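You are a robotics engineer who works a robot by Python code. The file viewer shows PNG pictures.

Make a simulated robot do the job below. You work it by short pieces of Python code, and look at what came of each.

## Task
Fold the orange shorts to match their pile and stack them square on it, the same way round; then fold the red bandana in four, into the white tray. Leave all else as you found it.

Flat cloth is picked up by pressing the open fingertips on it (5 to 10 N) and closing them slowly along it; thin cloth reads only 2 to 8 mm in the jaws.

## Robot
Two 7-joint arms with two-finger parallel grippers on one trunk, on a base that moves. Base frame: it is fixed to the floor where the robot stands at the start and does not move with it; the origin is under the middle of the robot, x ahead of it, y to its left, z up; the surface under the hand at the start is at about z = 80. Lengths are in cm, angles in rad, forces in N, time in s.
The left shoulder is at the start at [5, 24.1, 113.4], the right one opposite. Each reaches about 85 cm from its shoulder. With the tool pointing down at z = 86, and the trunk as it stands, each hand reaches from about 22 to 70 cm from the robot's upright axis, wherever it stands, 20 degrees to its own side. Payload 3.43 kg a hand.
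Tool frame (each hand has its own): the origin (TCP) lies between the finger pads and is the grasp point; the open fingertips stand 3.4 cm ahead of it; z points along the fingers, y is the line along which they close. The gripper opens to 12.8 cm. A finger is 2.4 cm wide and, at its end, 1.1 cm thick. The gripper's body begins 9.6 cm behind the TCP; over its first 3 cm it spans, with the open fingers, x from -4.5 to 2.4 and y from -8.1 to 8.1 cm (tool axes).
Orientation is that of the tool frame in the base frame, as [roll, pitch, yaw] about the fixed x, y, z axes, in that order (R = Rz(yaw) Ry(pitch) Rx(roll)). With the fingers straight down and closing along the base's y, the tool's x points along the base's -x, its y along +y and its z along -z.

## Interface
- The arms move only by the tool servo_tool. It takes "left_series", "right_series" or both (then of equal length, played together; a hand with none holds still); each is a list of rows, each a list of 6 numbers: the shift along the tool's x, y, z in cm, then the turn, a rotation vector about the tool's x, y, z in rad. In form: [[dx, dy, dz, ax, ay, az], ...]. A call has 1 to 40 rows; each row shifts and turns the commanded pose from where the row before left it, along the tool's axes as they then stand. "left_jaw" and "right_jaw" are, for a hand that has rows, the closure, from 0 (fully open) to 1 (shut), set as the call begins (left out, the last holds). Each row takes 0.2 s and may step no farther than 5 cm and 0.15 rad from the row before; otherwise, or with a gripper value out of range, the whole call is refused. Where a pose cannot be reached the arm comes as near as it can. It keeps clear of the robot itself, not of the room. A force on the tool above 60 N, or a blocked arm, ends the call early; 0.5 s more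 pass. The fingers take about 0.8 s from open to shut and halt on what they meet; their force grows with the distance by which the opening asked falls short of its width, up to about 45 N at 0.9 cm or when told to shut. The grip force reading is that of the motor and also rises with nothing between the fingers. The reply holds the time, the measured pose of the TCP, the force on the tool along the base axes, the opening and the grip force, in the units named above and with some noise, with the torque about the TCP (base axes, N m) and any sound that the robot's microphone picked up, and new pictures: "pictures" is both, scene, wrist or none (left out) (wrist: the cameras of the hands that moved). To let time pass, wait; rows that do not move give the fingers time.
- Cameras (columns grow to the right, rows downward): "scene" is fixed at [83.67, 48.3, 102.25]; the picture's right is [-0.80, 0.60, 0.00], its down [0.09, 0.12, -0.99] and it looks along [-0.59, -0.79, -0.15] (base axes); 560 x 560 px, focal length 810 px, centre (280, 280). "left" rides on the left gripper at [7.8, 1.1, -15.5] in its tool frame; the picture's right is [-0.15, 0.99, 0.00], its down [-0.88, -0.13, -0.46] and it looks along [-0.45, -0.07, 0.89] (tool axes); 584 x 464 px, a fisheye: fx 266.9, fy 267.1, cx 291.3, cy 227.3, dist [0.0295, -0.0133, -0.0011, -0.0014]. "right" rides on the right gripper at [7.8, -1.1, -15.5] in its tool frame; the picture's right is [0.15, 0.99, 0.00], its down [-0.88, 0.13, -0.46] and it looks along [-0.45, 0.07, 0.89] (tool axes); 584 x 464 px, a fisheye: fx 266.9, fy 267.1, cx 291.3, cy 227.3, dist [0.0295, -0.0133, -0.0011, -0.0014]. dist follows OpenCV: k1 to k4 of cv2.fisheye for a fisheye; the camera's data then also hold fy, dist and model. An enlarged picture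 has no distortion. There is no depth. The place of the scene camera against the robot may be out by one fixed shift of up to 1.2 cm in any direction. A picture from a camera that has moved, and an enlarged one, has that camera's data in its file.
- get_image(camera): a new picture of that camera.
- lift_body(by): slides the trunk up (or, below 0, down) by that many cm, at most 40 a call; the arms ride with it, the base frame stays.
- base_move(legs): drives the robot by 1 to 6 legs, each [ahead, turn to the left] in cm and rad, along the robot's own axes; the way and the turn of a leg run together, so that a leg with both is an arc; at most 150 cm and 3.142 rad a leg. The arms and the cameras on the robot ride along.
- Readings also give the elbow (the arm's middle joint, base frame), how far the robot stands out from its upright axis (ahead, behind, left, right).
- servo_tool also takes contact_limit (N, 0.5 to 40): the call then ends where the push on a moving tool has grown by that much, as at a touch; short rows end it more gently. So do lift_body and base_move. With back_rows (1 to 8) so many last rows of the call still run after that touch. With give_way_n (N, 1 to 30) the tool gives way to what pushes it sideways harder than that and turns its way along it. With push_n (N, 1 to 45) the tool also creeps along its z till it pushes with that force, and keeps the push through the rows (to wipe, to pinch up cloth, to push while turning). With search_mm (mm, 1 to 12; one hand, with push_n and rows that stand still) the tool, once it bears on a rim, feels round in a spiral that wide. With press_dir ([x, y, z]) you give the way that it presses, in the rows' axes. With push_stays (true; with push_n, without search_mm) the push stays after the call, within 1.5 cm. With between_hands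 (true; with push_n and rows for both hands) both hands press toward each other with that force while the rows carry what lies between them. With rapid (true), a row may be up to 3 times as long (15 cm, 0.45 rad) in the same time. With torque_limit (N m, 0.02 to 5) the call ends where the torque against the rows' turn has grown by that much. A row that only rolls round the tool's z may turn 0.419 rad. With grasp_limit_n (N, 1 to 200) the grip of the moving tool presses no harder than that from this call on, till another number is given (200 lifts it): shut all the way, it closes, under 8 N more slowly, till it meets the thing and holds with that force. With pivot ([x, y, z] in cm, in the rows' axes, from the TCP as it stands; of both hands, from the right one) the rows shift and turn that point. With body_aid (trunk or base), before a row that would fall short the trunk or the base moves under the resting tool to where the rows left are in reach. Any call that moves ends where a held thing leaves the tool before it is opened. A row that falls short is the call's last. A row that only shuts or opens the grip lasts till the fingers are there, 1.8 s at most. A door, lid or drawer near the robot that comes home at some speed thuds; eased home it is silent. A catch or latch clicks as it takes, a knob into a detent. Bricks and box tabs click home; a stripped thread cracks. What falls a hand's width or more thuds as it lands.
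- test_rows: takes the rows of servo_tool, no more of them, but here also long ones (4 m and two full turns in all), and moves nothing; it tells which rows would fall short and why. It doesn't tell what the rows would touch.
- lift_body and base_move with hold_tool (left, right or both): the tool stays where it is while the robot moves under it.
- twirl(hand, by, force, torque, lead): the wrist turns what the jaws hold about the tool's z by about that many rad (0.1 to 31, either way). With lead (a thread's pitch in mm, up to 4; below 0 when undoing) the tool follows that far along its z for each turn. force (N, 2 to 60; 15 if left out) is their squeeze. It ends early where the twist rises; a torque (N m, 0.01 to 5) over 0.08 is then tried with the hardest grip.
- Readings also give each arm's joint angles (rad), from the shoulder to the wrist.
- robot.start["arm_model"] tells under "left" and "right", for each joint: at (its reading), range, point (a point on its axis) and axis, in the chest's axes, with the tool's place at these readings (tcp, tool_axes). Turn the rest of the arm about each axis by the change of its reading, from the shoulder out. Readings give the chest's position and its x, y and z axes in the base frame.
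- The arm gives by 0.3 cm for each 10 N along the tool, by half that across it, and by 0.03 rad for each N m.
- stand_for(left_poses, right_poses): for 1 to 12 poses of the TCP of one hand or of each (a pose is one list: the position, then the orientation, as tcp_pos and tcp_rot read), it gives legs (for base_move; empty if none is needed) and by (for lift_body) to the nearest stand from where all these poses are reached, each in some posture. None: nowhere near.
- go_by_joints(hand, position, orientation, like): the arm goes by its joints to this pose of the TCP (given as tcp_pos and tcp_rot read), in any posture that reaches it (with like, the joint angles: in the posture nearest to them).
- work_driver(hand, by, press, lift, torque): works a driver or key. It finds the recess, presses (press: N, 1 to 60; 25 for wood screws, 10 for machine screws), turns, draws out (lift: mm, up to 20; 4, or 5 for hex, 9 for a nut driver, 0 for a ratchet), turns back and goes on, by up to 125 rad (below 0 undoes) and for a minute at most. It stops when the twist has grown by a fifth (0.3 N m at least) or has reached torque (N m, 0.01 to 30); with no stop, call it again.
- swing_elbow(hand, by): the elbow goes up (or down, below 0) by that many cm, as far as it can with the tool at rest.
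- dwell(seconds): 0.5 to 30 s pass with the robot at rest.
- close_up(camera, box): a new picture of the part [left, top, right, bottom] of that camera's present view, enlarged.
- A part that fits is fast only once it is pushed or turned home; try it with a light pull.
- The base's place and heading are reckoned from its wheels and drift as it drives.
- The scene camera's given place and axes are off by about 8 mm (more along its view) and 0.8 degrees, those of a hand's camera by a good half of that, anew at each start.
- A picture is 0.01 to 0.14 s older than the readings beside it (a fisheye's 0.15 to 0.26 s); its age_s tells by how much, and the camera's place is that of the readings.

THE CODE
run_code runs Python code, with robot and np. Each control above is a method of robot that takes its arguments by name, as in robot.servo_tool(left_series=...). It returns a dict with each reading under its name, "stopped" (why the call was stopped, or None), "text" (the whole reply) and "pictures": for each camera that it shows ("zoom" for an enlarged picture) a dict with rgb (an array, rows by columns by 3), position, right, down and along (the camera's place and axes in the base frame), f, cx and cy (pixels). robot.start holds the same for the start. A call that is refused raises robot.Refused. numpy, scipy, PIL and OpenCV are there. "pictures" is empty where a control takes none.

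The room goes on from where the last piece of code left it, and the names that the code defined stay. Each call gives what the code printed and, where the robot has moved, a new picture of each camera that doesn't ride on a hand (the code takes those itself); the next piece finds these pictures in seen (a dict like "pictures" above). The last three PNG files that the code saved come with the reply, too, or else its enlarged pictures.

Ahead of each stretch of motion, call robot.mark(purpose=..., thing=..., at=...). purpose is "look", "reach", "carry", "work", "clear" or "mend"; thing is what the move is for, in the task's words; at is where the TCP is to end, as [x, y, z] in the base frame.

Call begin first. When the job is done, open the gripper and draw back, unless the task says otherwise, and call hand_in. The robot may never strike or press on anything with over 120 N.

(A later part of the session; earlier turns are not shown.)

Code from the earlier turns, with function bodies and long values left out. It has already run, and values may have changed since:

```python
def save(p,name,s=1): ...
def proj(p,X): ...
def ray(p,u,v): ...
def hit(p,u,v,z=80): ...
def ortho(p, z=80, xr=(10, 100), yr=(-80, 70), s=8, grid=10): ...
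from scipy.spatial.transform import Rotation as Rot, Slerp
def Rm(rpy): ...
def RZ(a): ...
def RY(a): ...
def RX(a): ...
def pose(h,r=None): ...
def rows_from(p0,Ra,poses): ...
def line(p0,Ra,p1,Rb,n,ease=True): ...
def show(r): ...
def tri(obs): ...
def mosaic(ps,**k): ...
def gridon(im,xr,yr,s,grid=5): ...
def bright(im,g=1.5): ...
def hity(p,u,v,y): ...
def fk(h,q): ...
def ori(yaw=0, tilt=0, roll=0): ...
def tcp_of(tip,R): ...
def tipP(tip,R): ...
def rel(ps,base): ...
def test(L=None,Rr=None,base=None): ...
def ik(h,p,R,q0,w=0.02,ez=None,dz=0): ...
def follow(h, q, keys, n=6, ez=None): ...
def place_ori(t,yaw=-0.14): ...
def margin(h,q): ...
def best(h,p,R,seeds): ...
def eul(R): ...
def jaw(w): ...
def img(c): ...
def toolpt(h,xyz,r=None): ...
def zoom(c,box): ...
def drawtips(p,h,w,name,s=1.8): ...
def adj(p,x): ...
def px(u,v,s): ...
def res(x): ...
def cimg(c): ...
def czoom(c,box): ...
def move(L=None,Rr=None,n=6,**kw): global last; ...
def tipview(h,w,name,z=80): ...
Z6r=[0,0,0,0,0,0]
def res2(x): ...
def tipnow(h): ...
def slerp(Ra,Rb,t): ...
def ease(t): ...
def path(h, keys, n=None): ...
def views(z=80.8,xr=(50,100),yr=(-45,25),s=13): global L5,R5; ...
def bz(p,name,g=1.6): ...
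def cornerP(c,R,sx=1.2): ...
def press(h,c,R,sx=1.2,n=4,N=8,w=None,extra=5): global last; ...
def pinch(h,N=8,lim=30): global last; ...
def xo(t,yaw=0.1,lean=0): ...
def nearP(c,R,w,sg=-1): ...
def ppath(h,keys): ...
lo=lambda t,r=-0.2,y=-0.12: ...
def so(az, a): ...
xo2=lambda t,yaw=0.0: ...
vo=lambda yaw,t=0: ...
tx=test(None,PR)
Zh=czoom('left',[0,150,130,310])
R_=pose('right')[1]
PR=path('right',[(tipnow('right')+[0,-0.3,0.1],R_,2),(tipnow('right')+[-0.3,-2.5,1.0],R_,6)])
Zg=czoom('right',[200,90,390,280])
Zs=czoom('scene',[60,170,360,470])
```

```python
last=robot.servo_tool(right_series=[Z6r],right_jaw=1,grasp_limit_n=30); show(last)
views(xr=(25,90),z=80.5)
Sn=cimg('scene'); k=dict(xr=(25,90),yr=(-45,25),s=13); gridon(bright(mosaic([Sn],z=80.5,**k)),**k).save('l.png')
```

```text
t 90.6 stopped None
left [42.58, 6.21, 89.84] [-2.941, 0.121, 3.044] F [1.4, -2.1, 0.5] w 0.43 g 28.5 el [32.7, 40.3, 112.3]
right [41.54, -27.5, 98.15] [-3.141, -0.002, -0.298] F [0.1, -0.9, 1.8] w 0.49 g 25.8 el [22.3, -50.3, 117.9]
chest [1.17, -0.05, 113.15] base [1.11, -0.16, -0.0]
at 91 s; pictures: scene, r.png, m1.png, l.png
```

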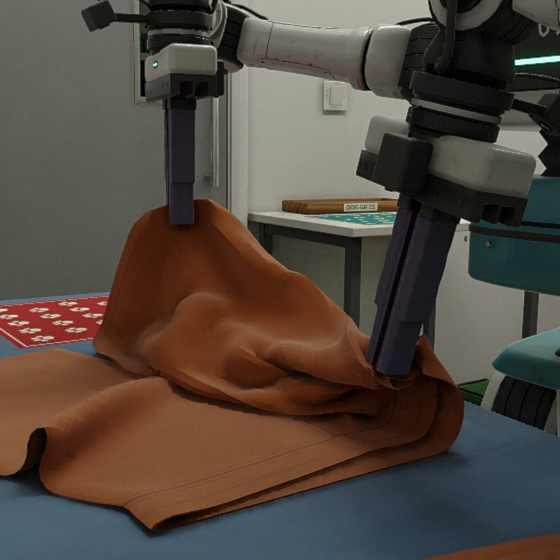

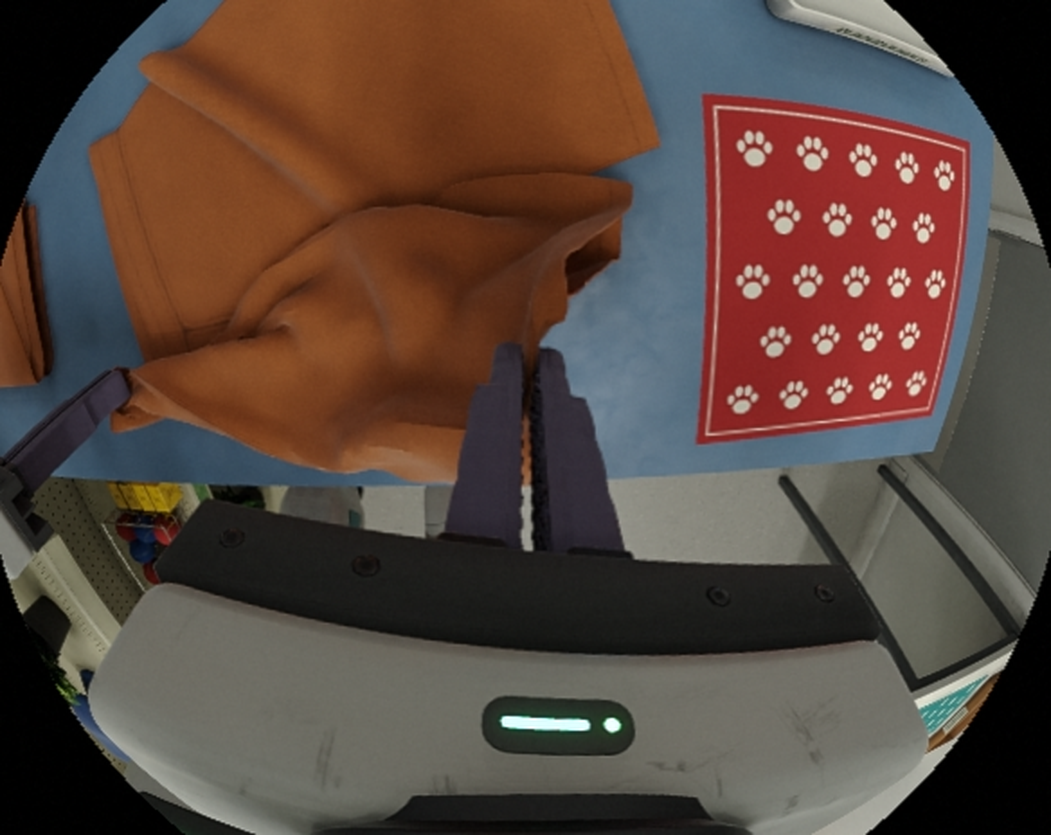

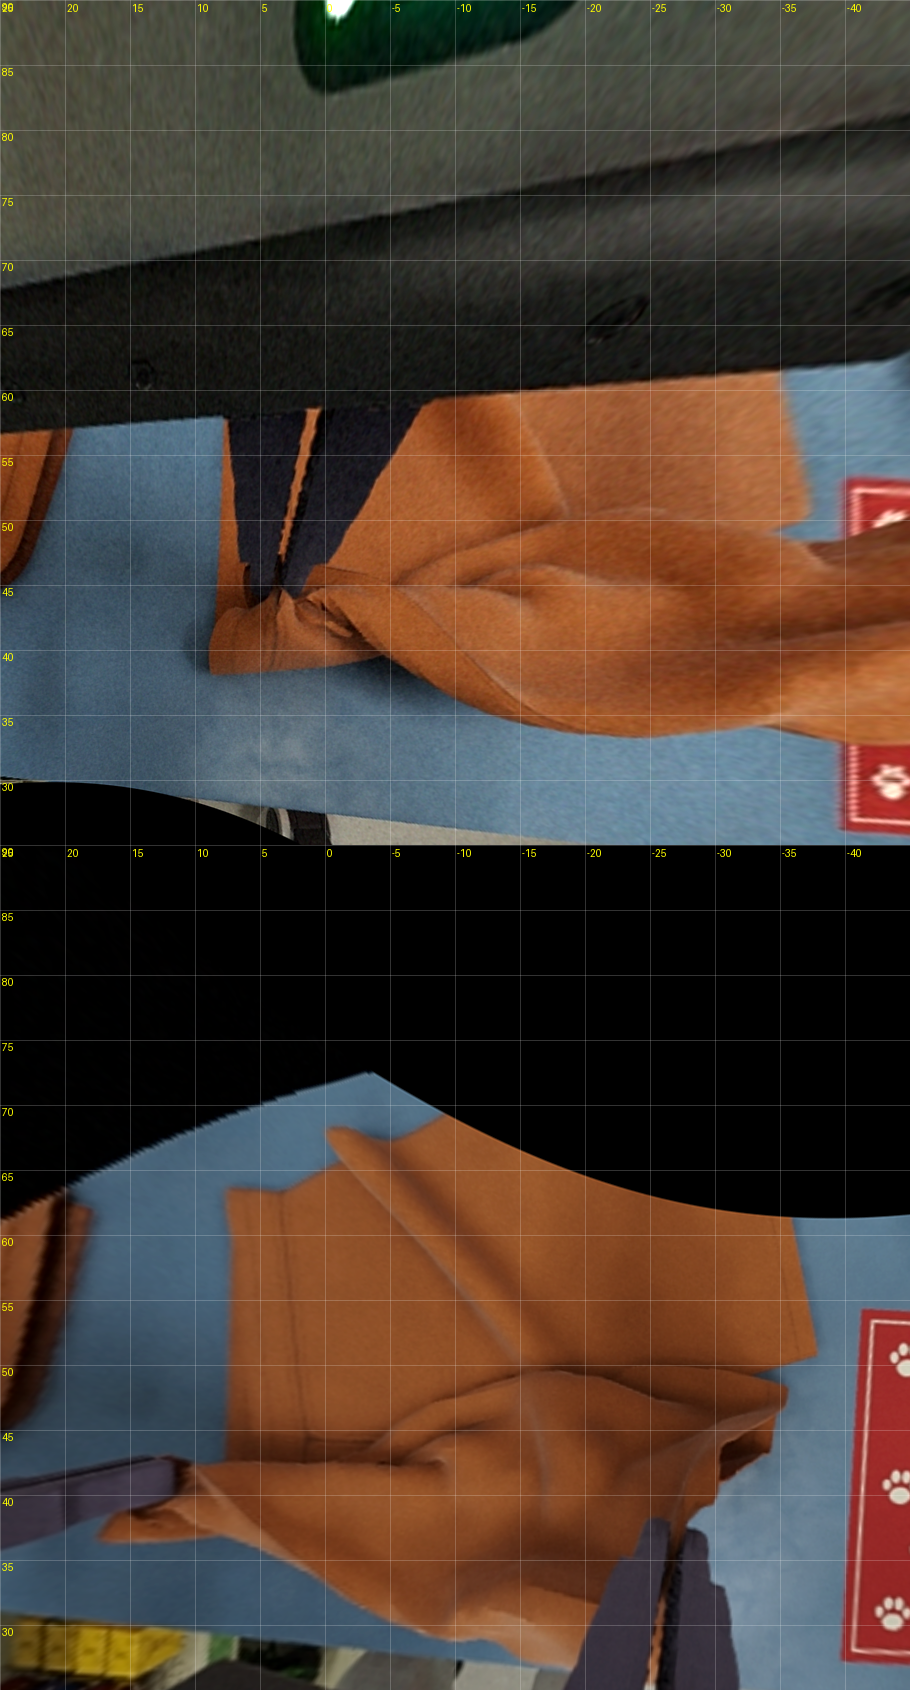

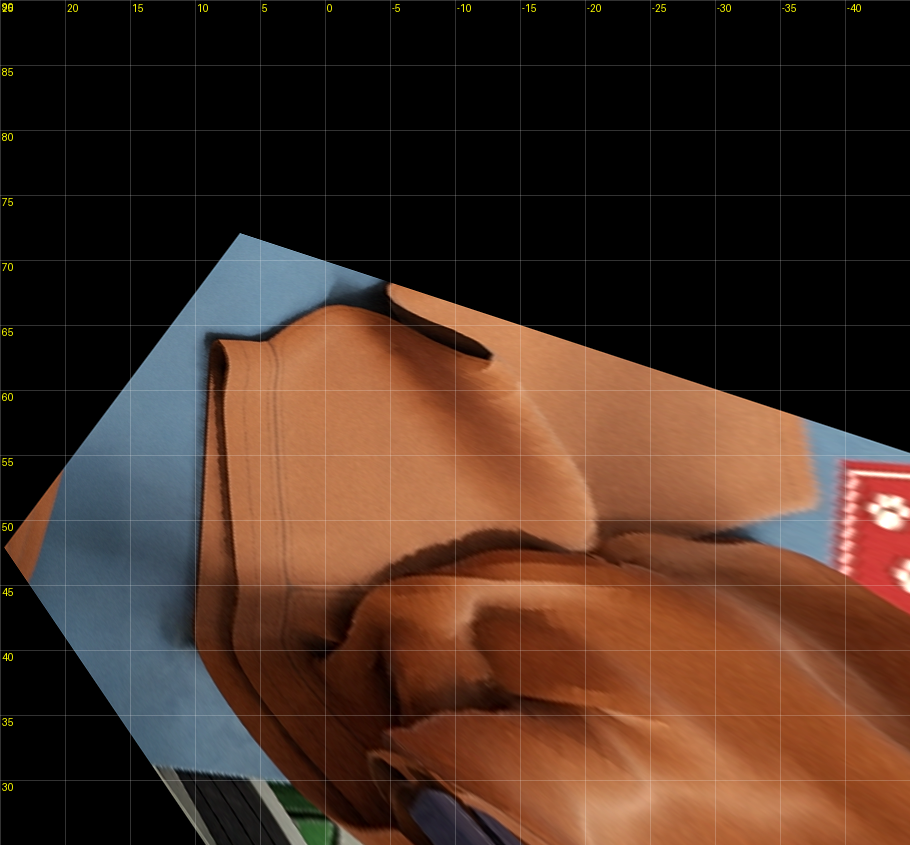

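```python
PL=path('left',[((42,8,92),lo(0.1,-0.15,-0.08),5),((41,11,97.5),lo(0.1,-0.1,-0.05),4),((40.5,15,98),lo(0.1,-0.1,-0.05),4)])
PR=path('right',[((40.5,-28.5,103),vo(-0.95-np.pi,0.1),5),((39.5,-27,110),vo(-1.4-np.pi,0.2),4),((38.5,-23,110.5),vo(-1.6-np.pi,0.2),4)])
print([round(float(np.linalg.norm((a[0]+3.4*a[1][:,2])-(b[0]+3.4*b[1][:,2]))),1) for a,b in zip(PL,PR)])
tx=test(PL,PR); print(tx)
if tx.startswith('every'):
    robot.mark(purpose='work',thing='orange shorts, fold near leg onto far leg',at=PR[-1][0].tolist())
    move(PL,PR); views(xr=(25,90),z=80.5)
```

```text
[34.8, 35.7, 36.5, 37.3, 38.2, 38.6, 39.1, 39.6, 40.0, 40.0, 40.0, 40.0, 40.1]
every row is in reach
t 94.2 stopped None
left [40.24, 15.28, 101.36] [-3.039, 0.101, 3.1] F [1.1, -3.6, -0.5] w 0.43 g 28.3 el [28.2, 45.4, 118.0]
right [37.77, -22.81, 113.8] [-2.939, 0.002, -1.599] F [-0.1, 2.3, 0.2] w 0.49 g 26.0 el [20.41, -48.1, 126.9]
chest [1.19, -0.05, 113.25] base [1.11, -0.16, -0.0]
at 94 s; pictures: scene, l.png, r.png, m1.png
```

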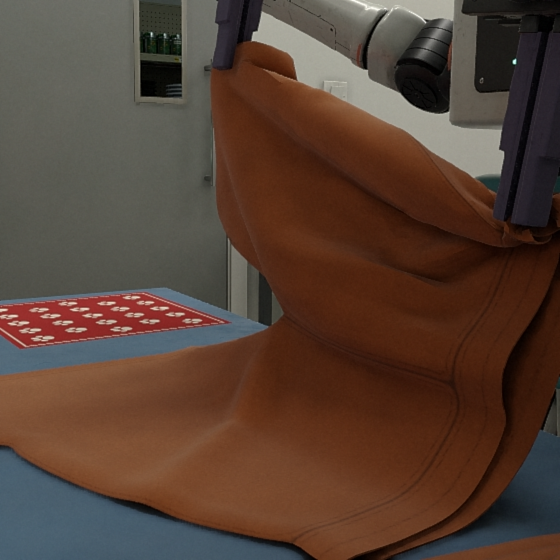

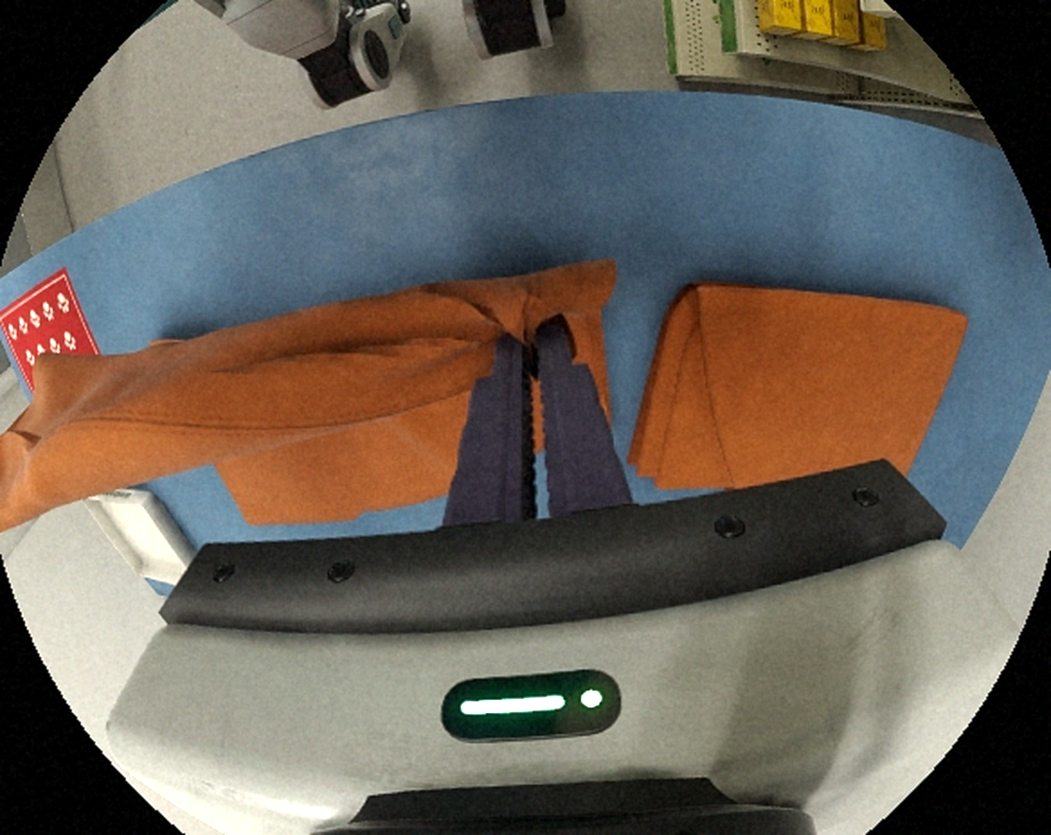

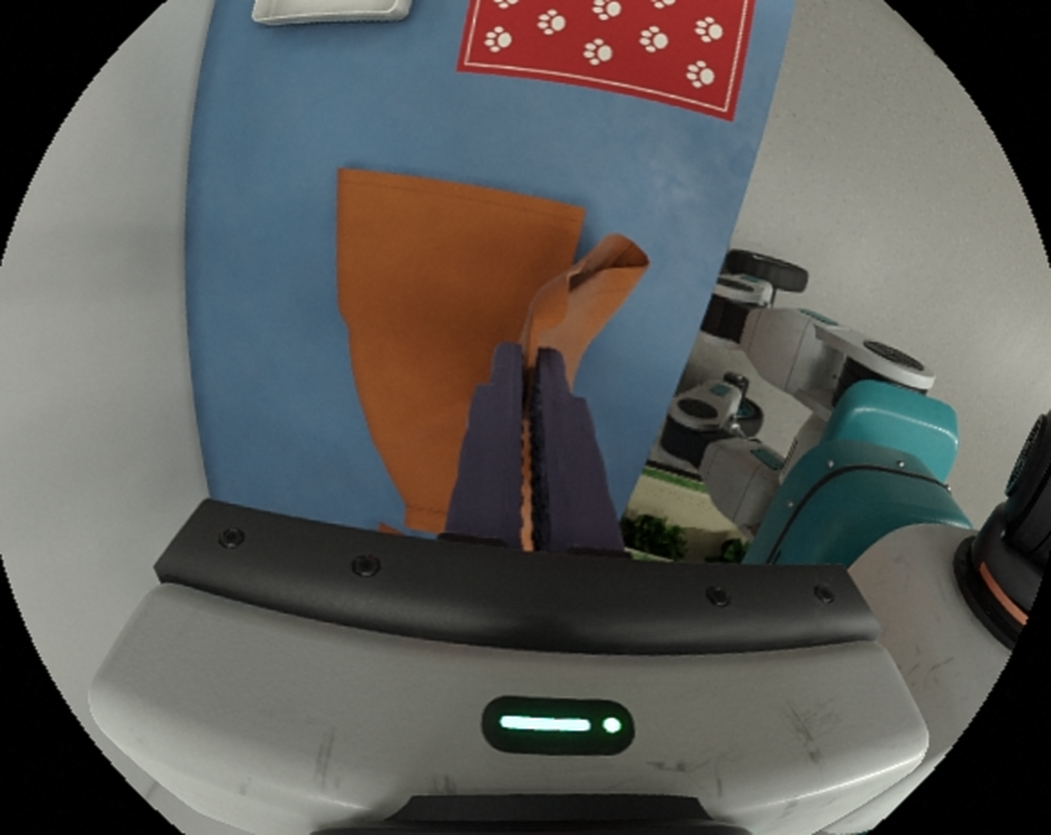

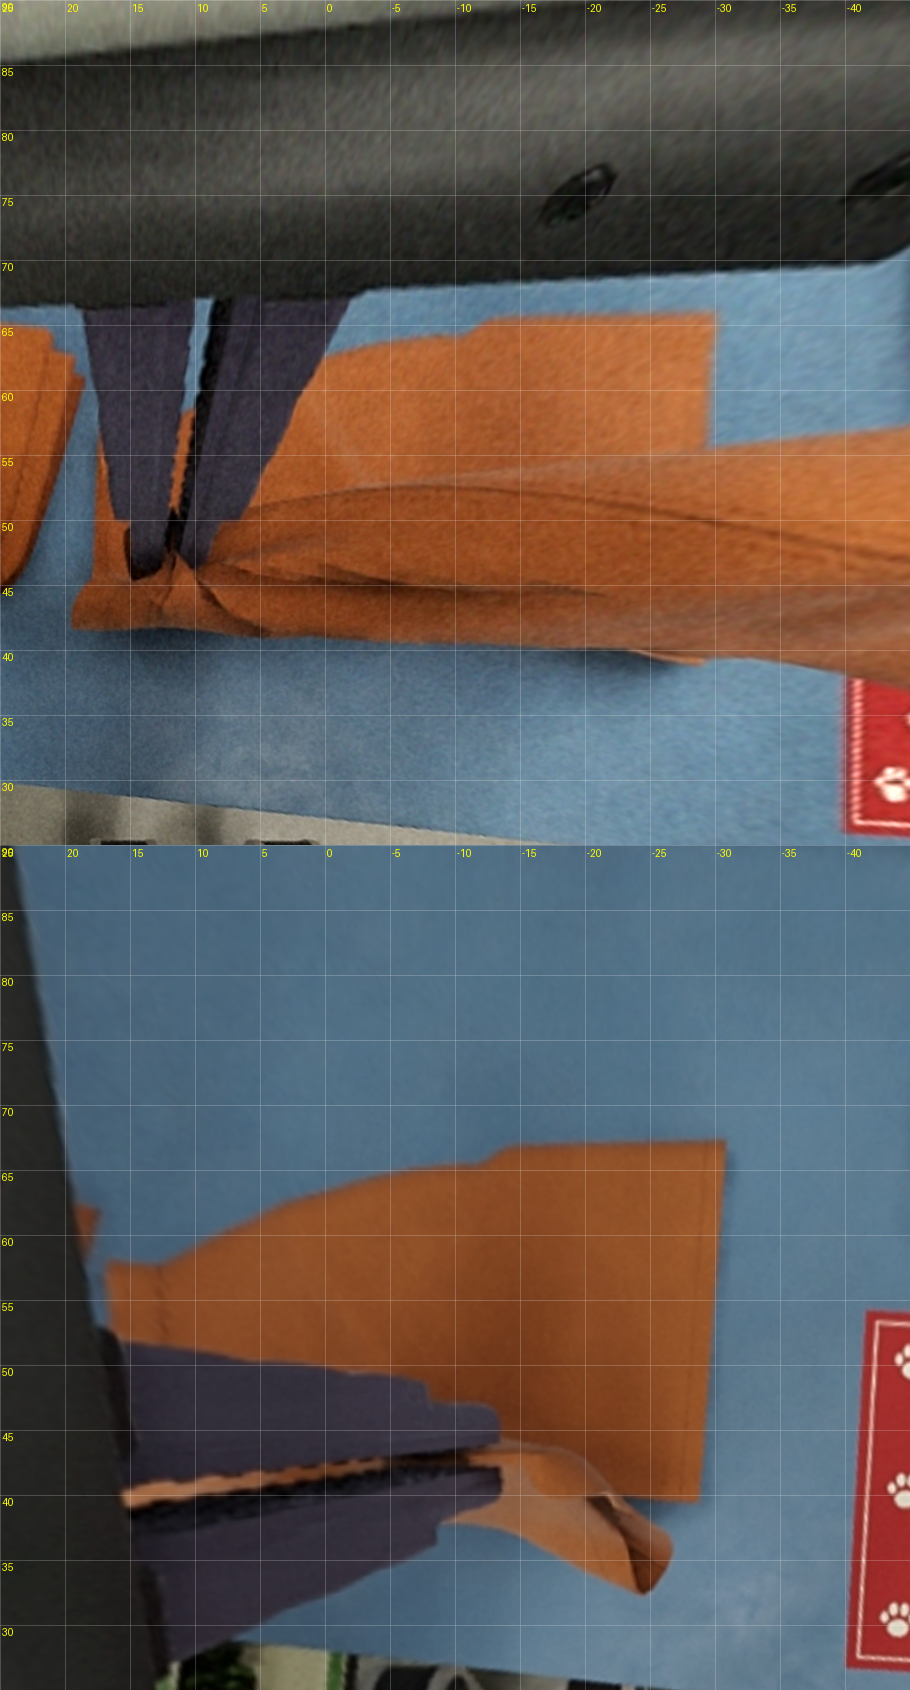

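```python
Zs=czoom('scene',[190,0,390,200]); bz(Zs,'z1.png',1.8)
Zg=czoom('right',[250,110,380,240]); bz(Zg,'z2.png',1.6)
Zh=czoom('left',[0,170,120,310]); bz(Zh,'z3.png',1.7)
```

```text
at 96 s; pictures: z1.png, z2.png, z3.png
```

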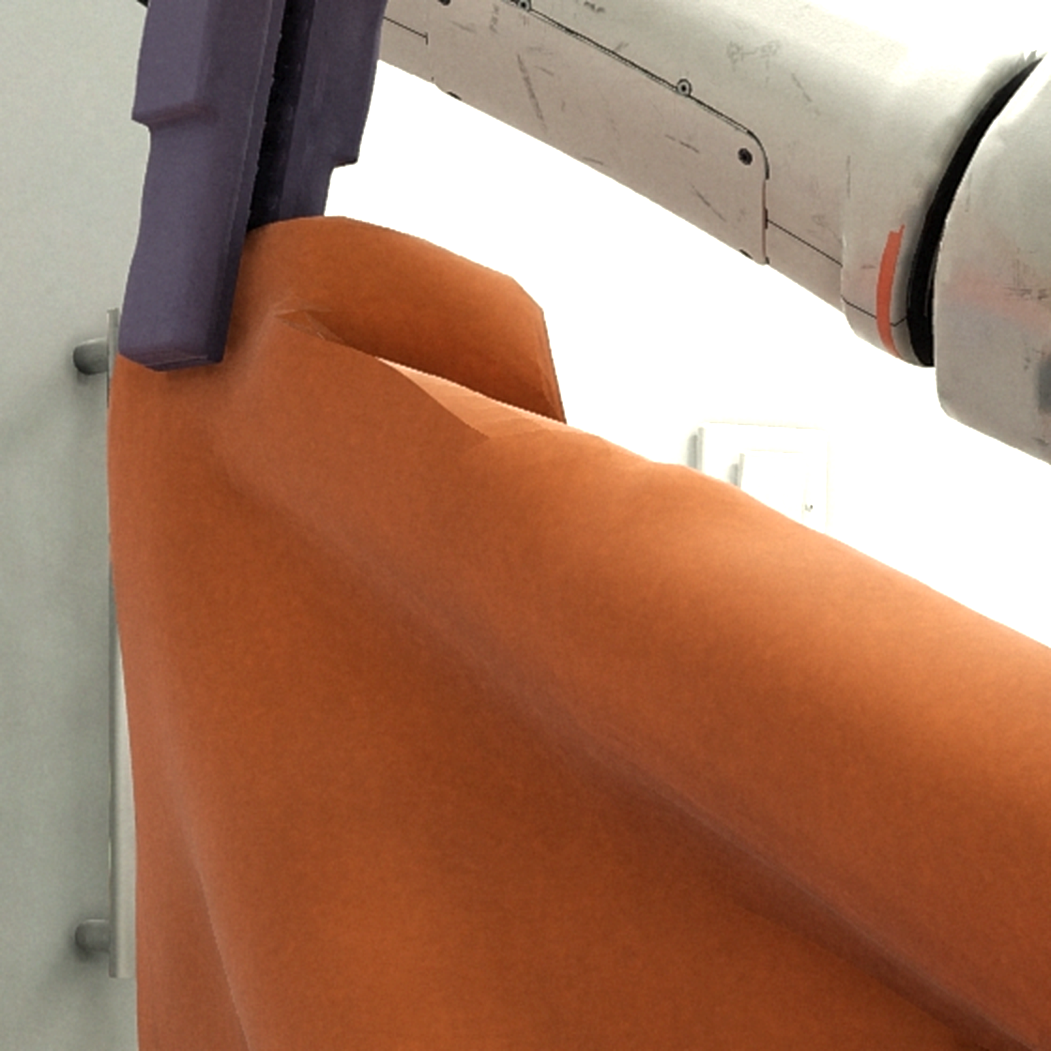

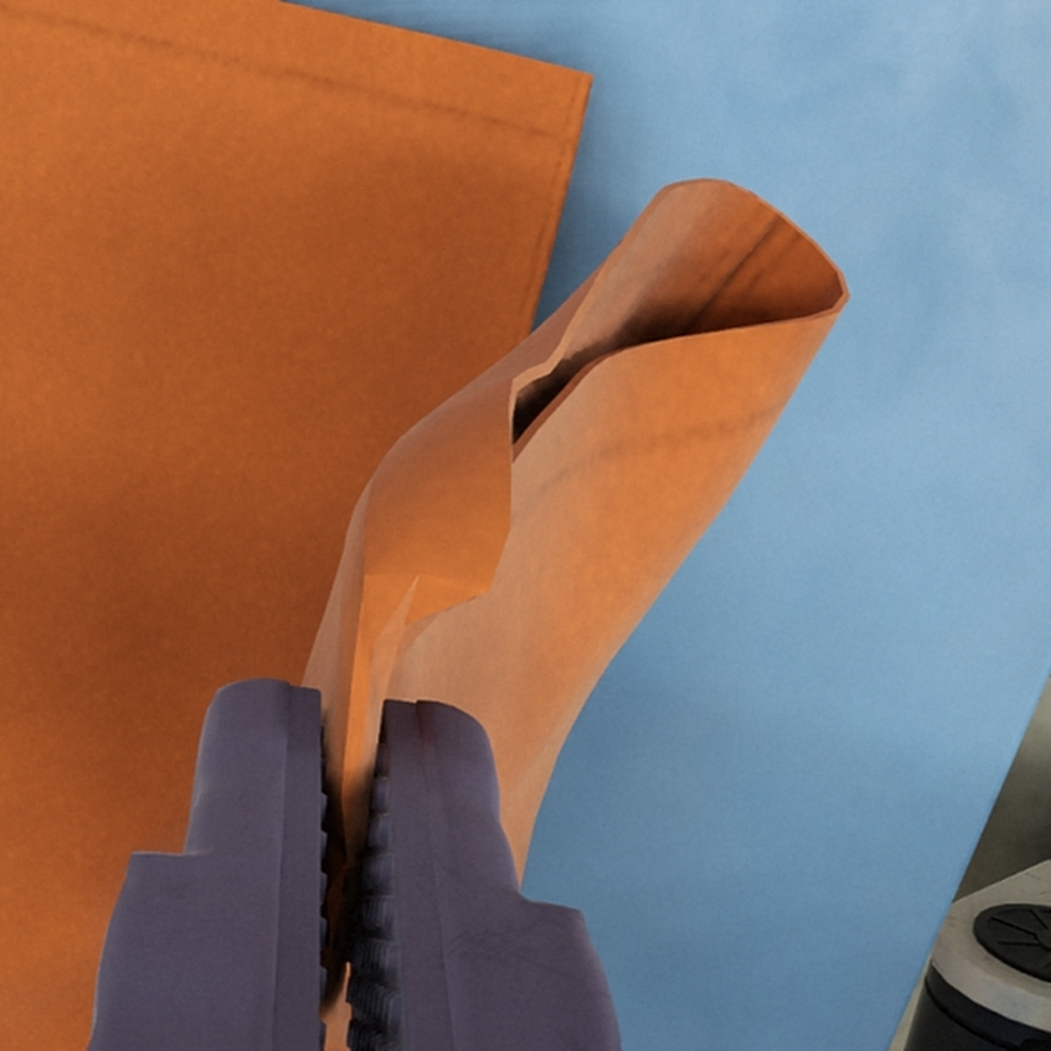

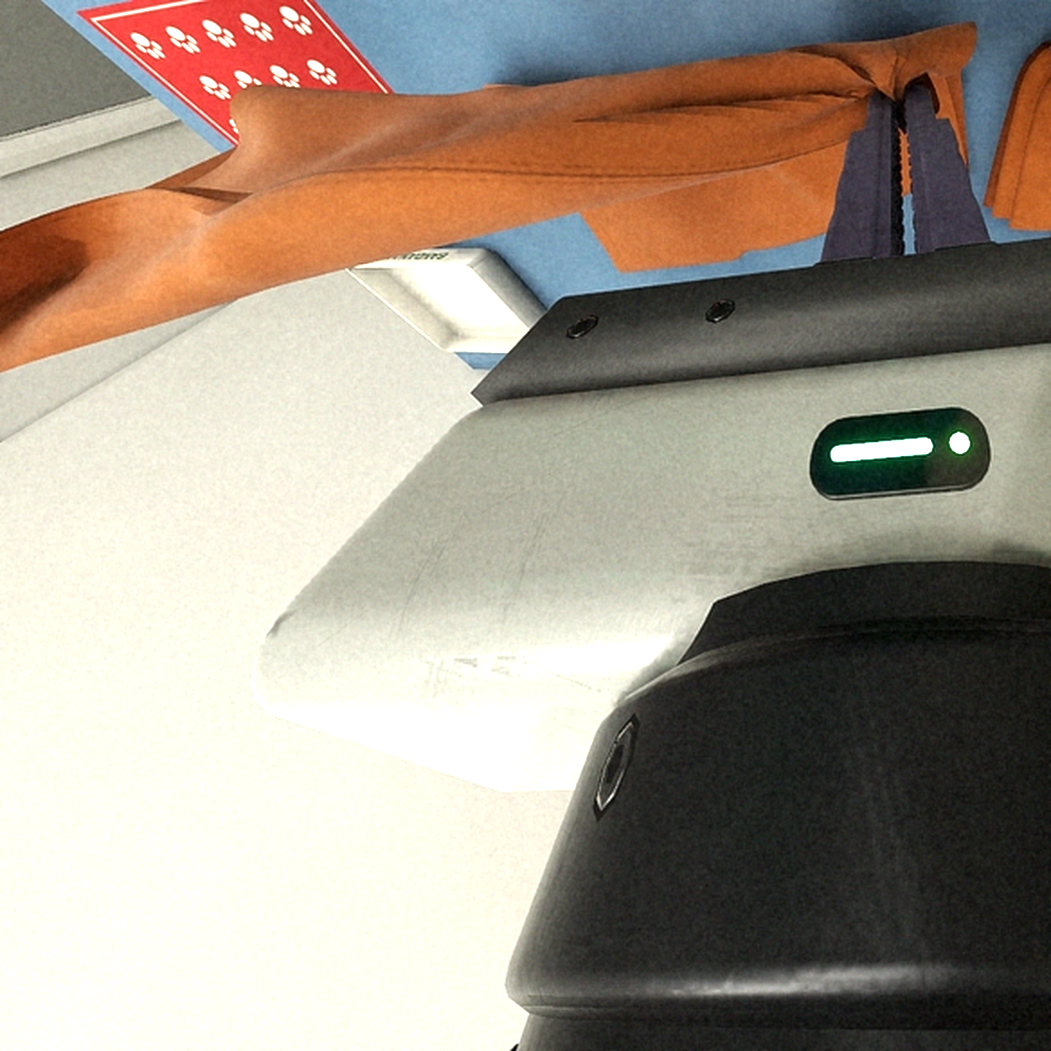

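```python
yo=-1.6-np.pi
PL=path('left',[((40.8,12.8,92.8),lo(0.15,-0.05,0.0),4),((46,12.4,89.5),lo(0.3,0,0.05),4),((52,12.2,85.5),lo(0.45,0,0.08),4)])
PR=path('right',[((37.5,-23.8,104),vo(yo,0.15),4),((44,-24.8,96),vo(yo,0.0),4),((52.5,-25.8,87.5),vo(yo,-0.2),4)])
print([round(float(np.linalg.norm((a[0]+3.4*a[1][:,2])-(b[0]+3.4*b[1][:,2]))),1) for a,b in zip(PL,PR)])
tx=test(PL,PR); print(tx)
if tx.startswith('every'):
    robot.mark(purpose='work',thing='orange shorts, fold near leg onto far leg',at=PR[-1][0].tolist())
    move(PL,PR); views(xr=(25,75),z=80.6)
```

```text
[39.5, 39.1, 38.8, 38.4, 38.2, 38.0, 37.9, 37.8, 37.8, 37.8, 37.9, 38.1]
every row is in reach
t 98.7 stopped None
left [50.56, 12.21, 88.56] [3.14, 0.457, -3.063] F [0.4, 1.0, 0.9] w 0.43 g 28.6 el [32.7, 40.3, 113.1]
right [53.14, -25.91, 90.82] [2.944, -0.009, -1.599] F [1.9, 0.5, 0.2] w 0.48 g 25.1 el [32.0, -40.9, 117.6]
chest [1.19, -0.03, 113.19] base [1.11, -0.16, -0.0]
at 99 s; pictures: scene, l.png, r.png, m1.png
```

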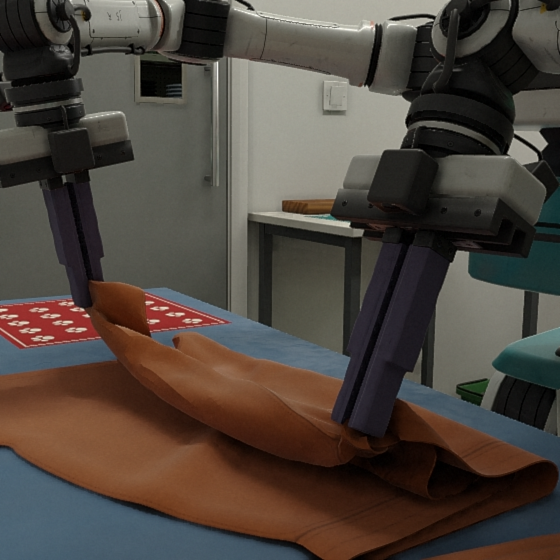

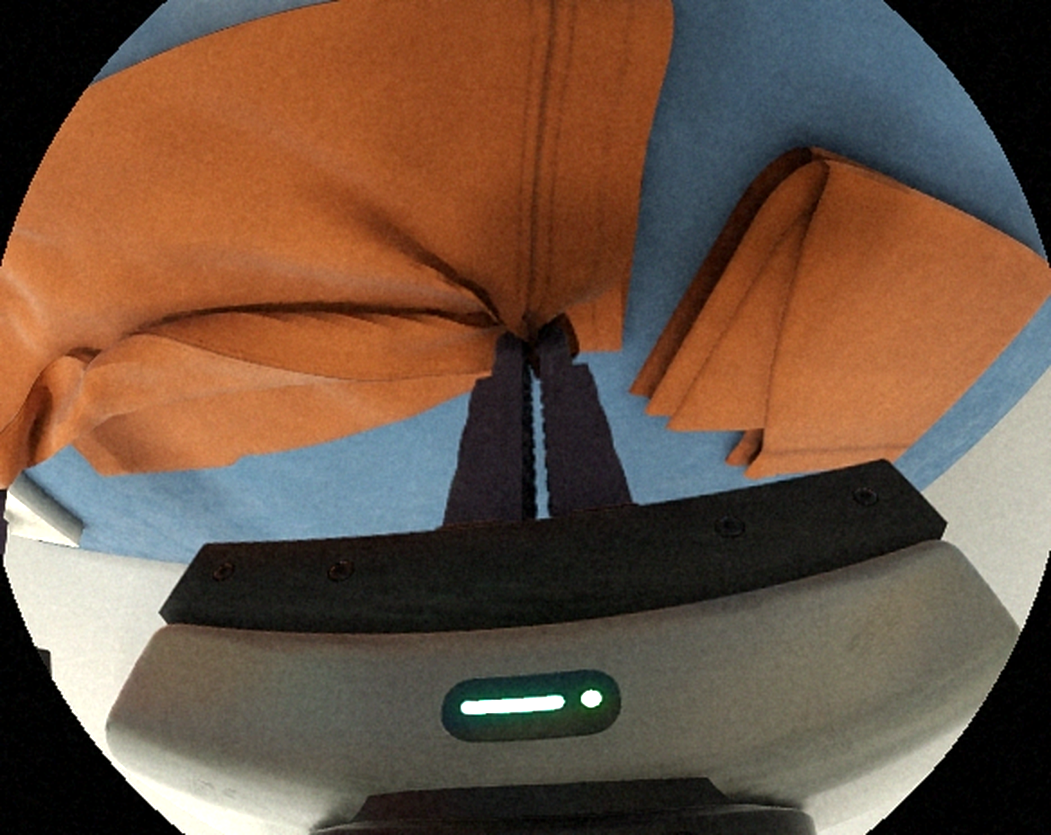

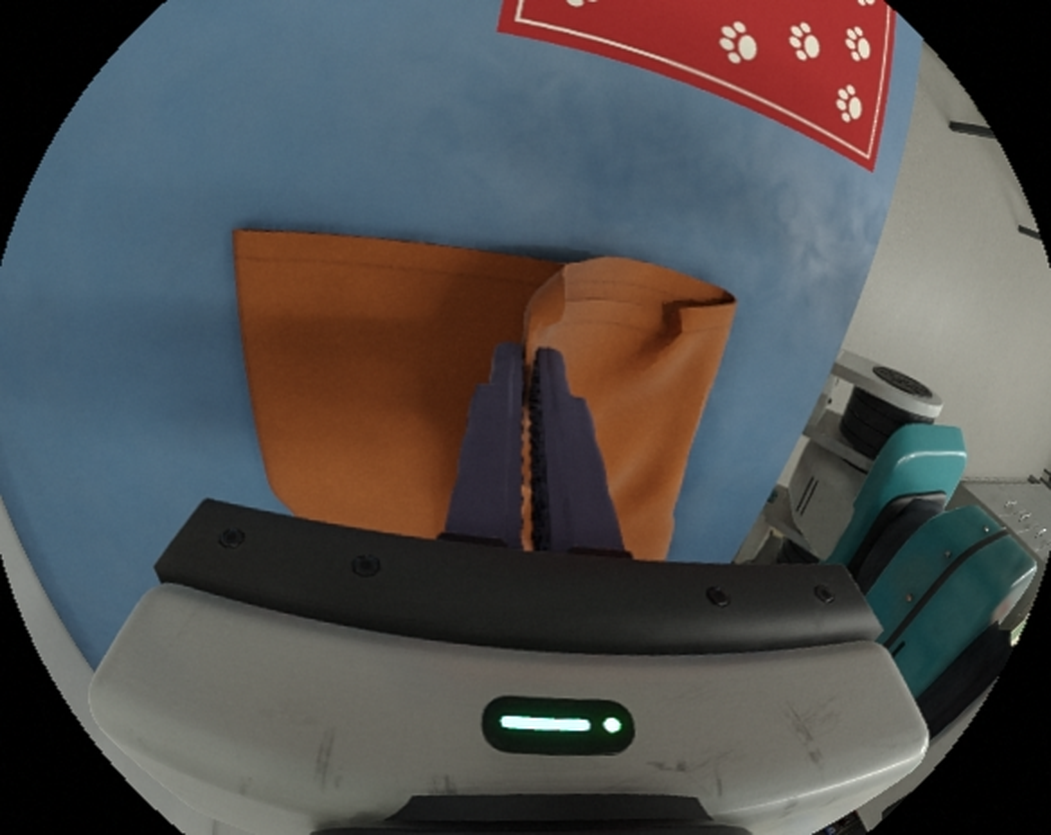

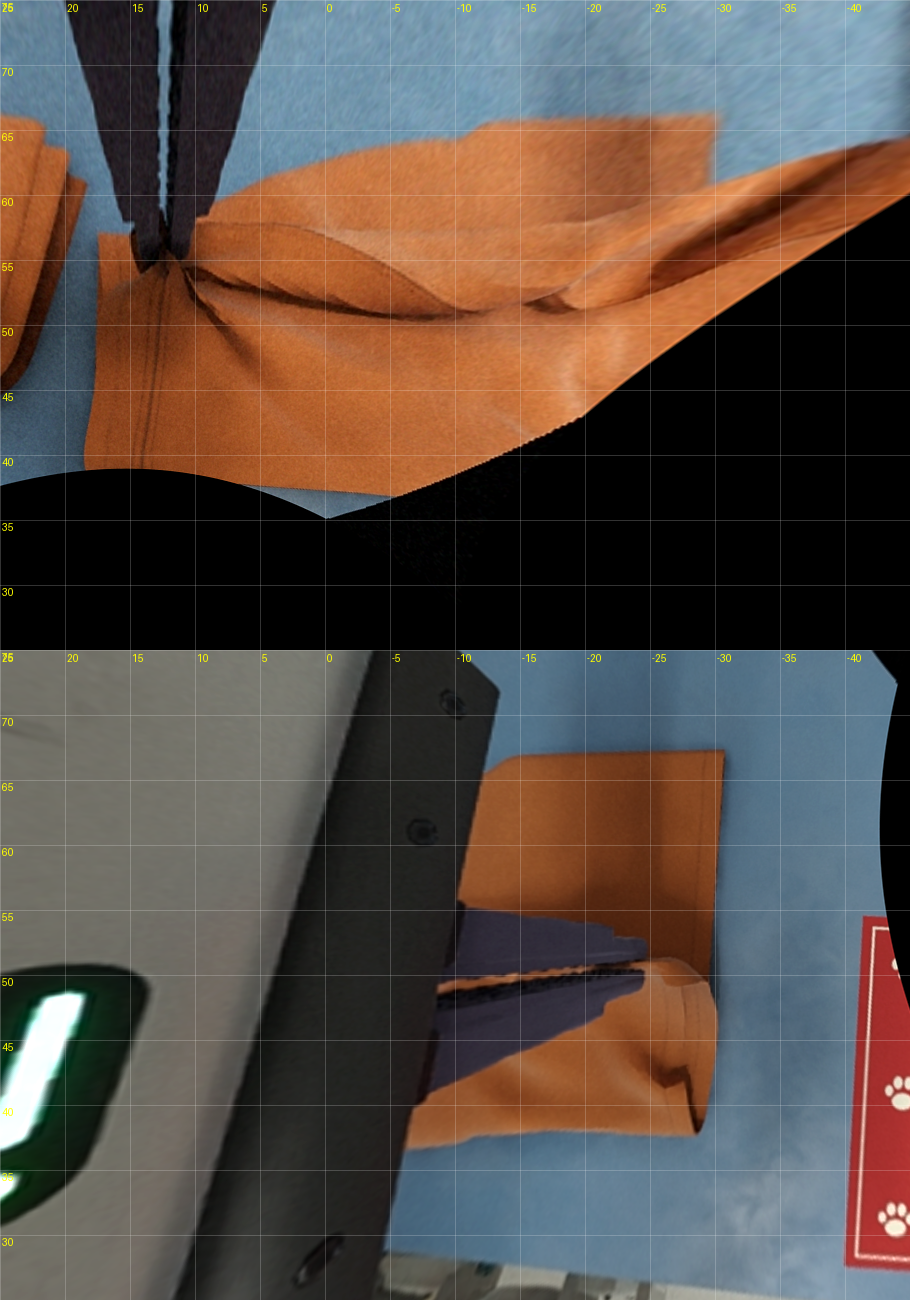

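```python
PL=path('left',[((55.5,12.2,81.7),lo(0.55,0,0.08),4)])
PR=path('right',[((58.3,-26.0,82.6),vo(yo,-0.25),4)])
move(PL,PR)
PL=path('left',[((55.5,12.3,81.7),lo(0.55,0,0.08),2),((55.8,12.3,84),lo(0.55,0,0.08),2),((53,8,93),lo(0.45,0,0),5)])
PR=path('right',[((58.8,-26.0,82.6),vo(yo,-0.25),2),((59.5,-26,85),vo(yo,-0.25),2),((57,-24,95),vo(yo+0.35,-0.05),5)])
robot.mark(purpose='clear',thing='orange shorts',at=PR[-1][0].tolist())
move(PL,PR,left_jaw=jaw(4.5),right_jaw=jaw(4)); views(xr=(25,75),z=80.8)
```

```text
t 100.3 stopped None
left [53.68, 12.07, 84.64] [3.141, 0.546, -3.065] F [0.0, 0.9, 1.7] w 0.43 g 28.7 el [33.1, 39.4, 110.6]
right [59.08, -25.98, 85.86] [2.887, -0.005, -1.599] F [-0.4, 0.8, 0.2] w 0.48 g 25.5 el [36.0, -32.7, 113.2]
chest [1.17, -0.05, 113.19] base [1.11, -0.16, -0.0]
t 102.6 stopped None
left [51.53, 8.03, 96.04] [-3.138, 0.45, -3.136] F [1.0, 0.2, -0.2] w 4.46 g 0.0 el [34.1, 37.3, 116.7]
right [57.19, -24.08, 98.47] [3.098, 0.014, -1.25] F [0.8, -0.4, 0.8] w 3.98 g 0.0 el [32.3, -39.2, 120.7]
chest [1.2, -0.03, 113.23] base [1.11, -0.16, -0.0]
at 103 s; pictures: scene, l.png, r.png, m1.png
```

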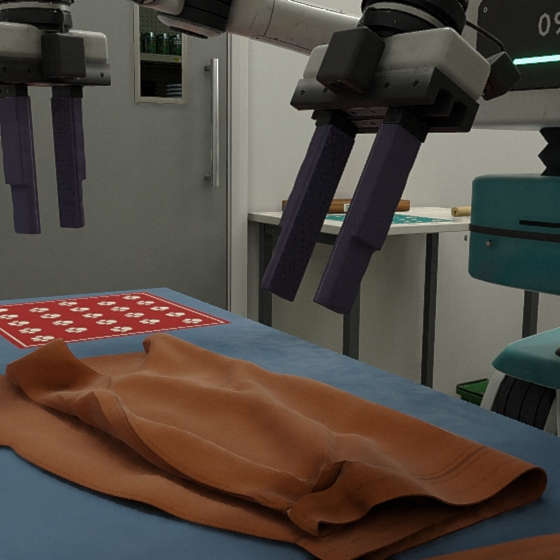

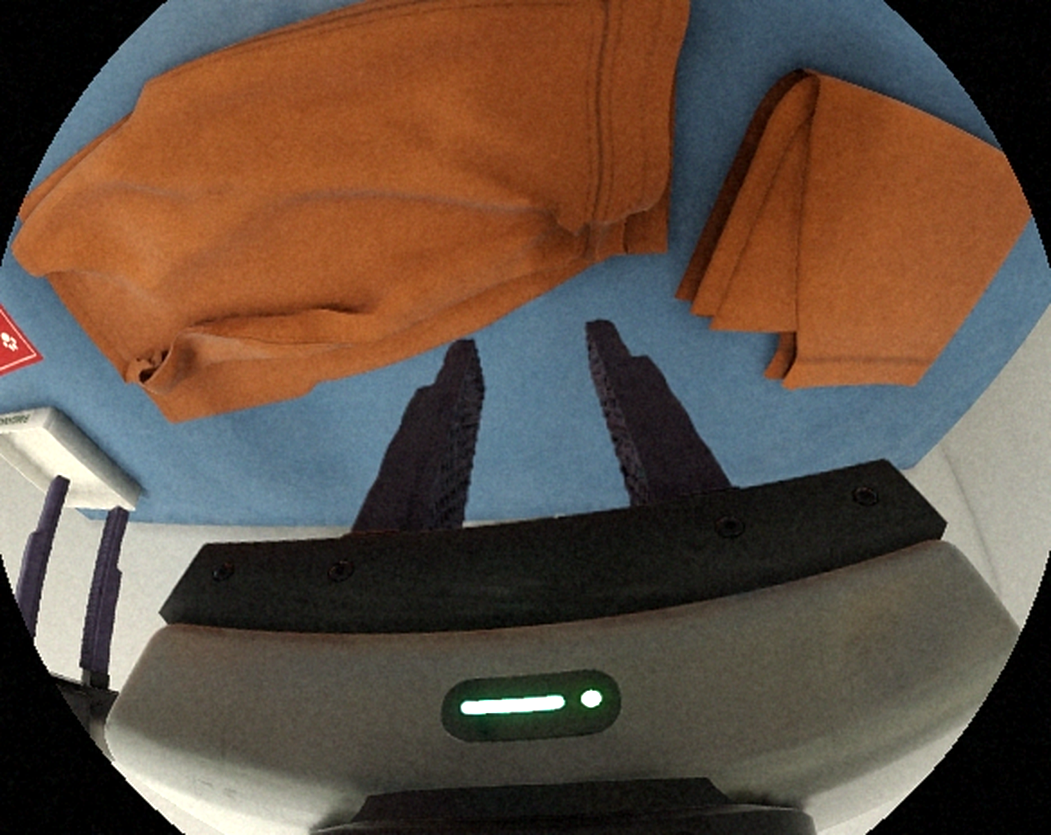

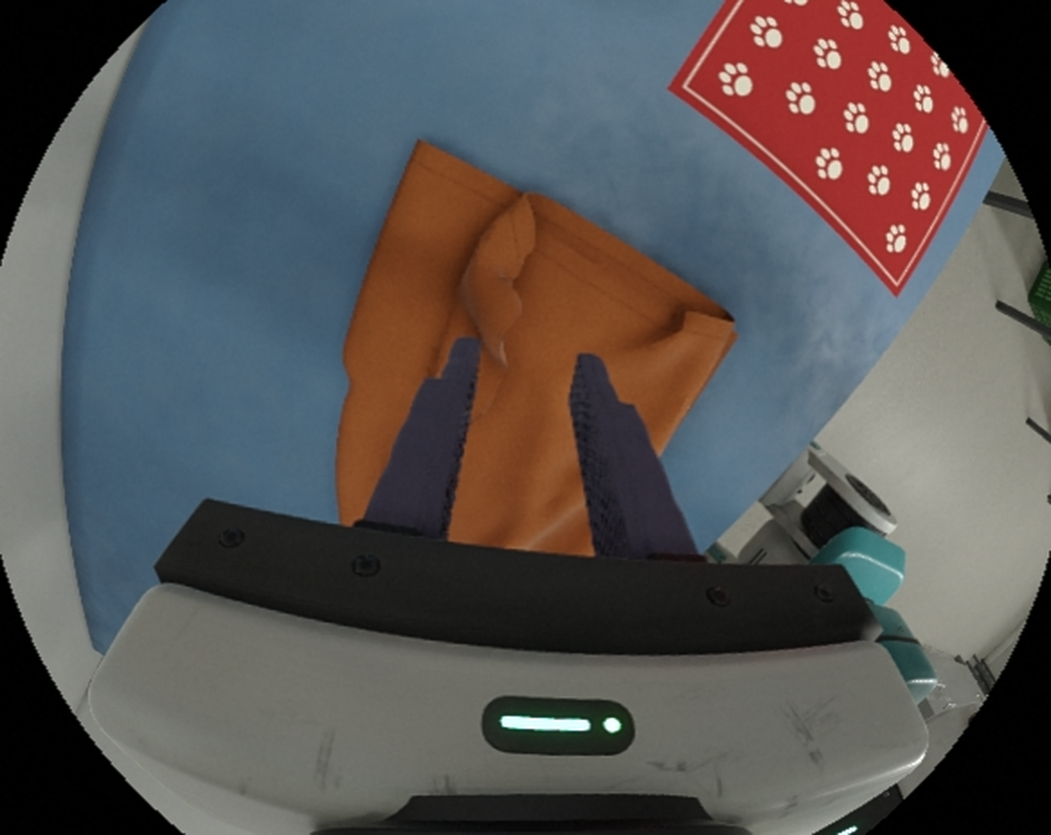

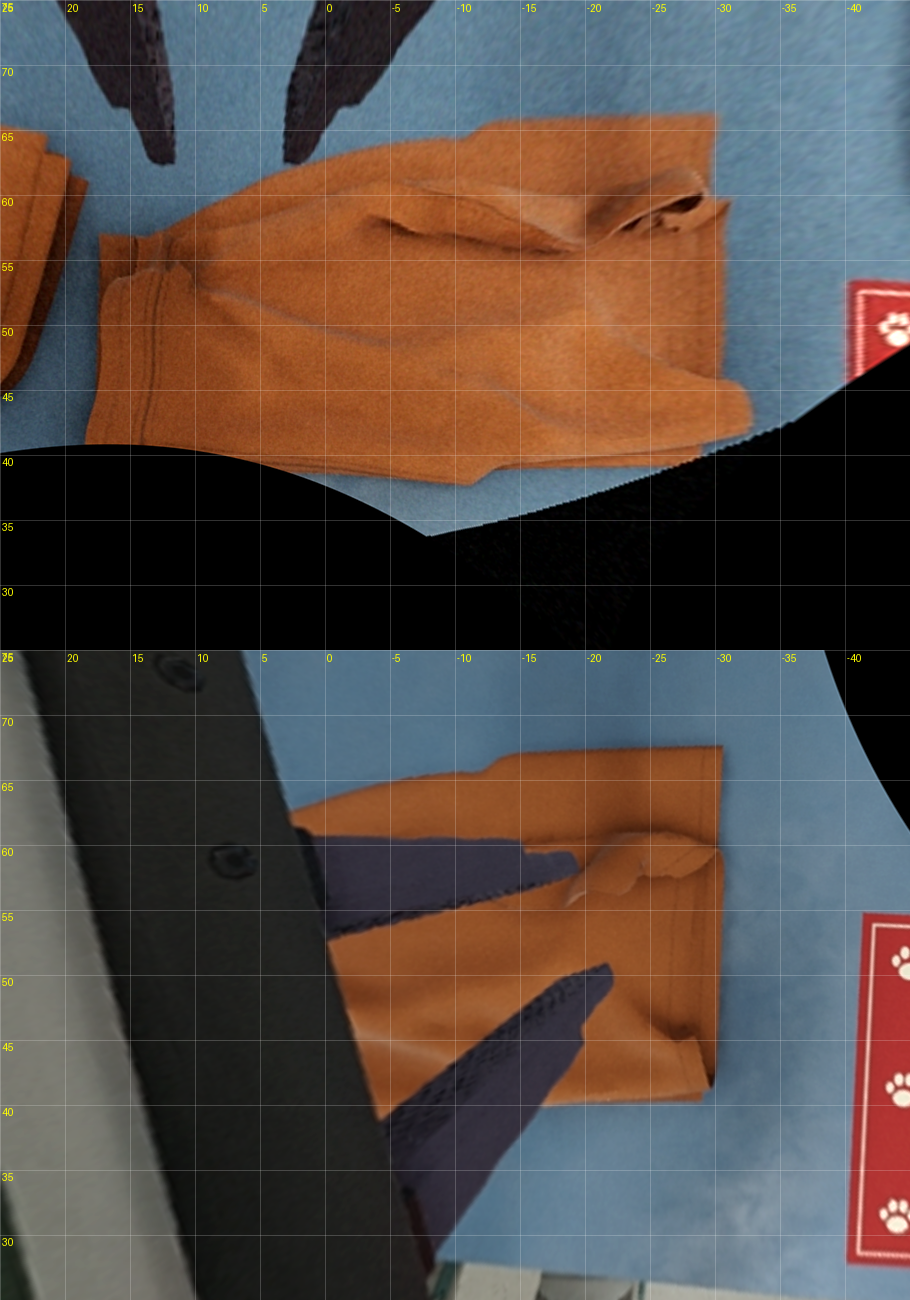

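```python
Zs=czoom('scene',[0,300,260,560]); bz(Zs,'z1.png',1.7)
Zg=czoom('right',[225,85,345,235]); bz(Zg,'z2.png',1.5)
Zh=czoom('left',[60,130,240,260]); bz(Zh,'z3.png',1.7)
```

```text
at 103 s; pictures: z1.png, z2.png, z3.png
```

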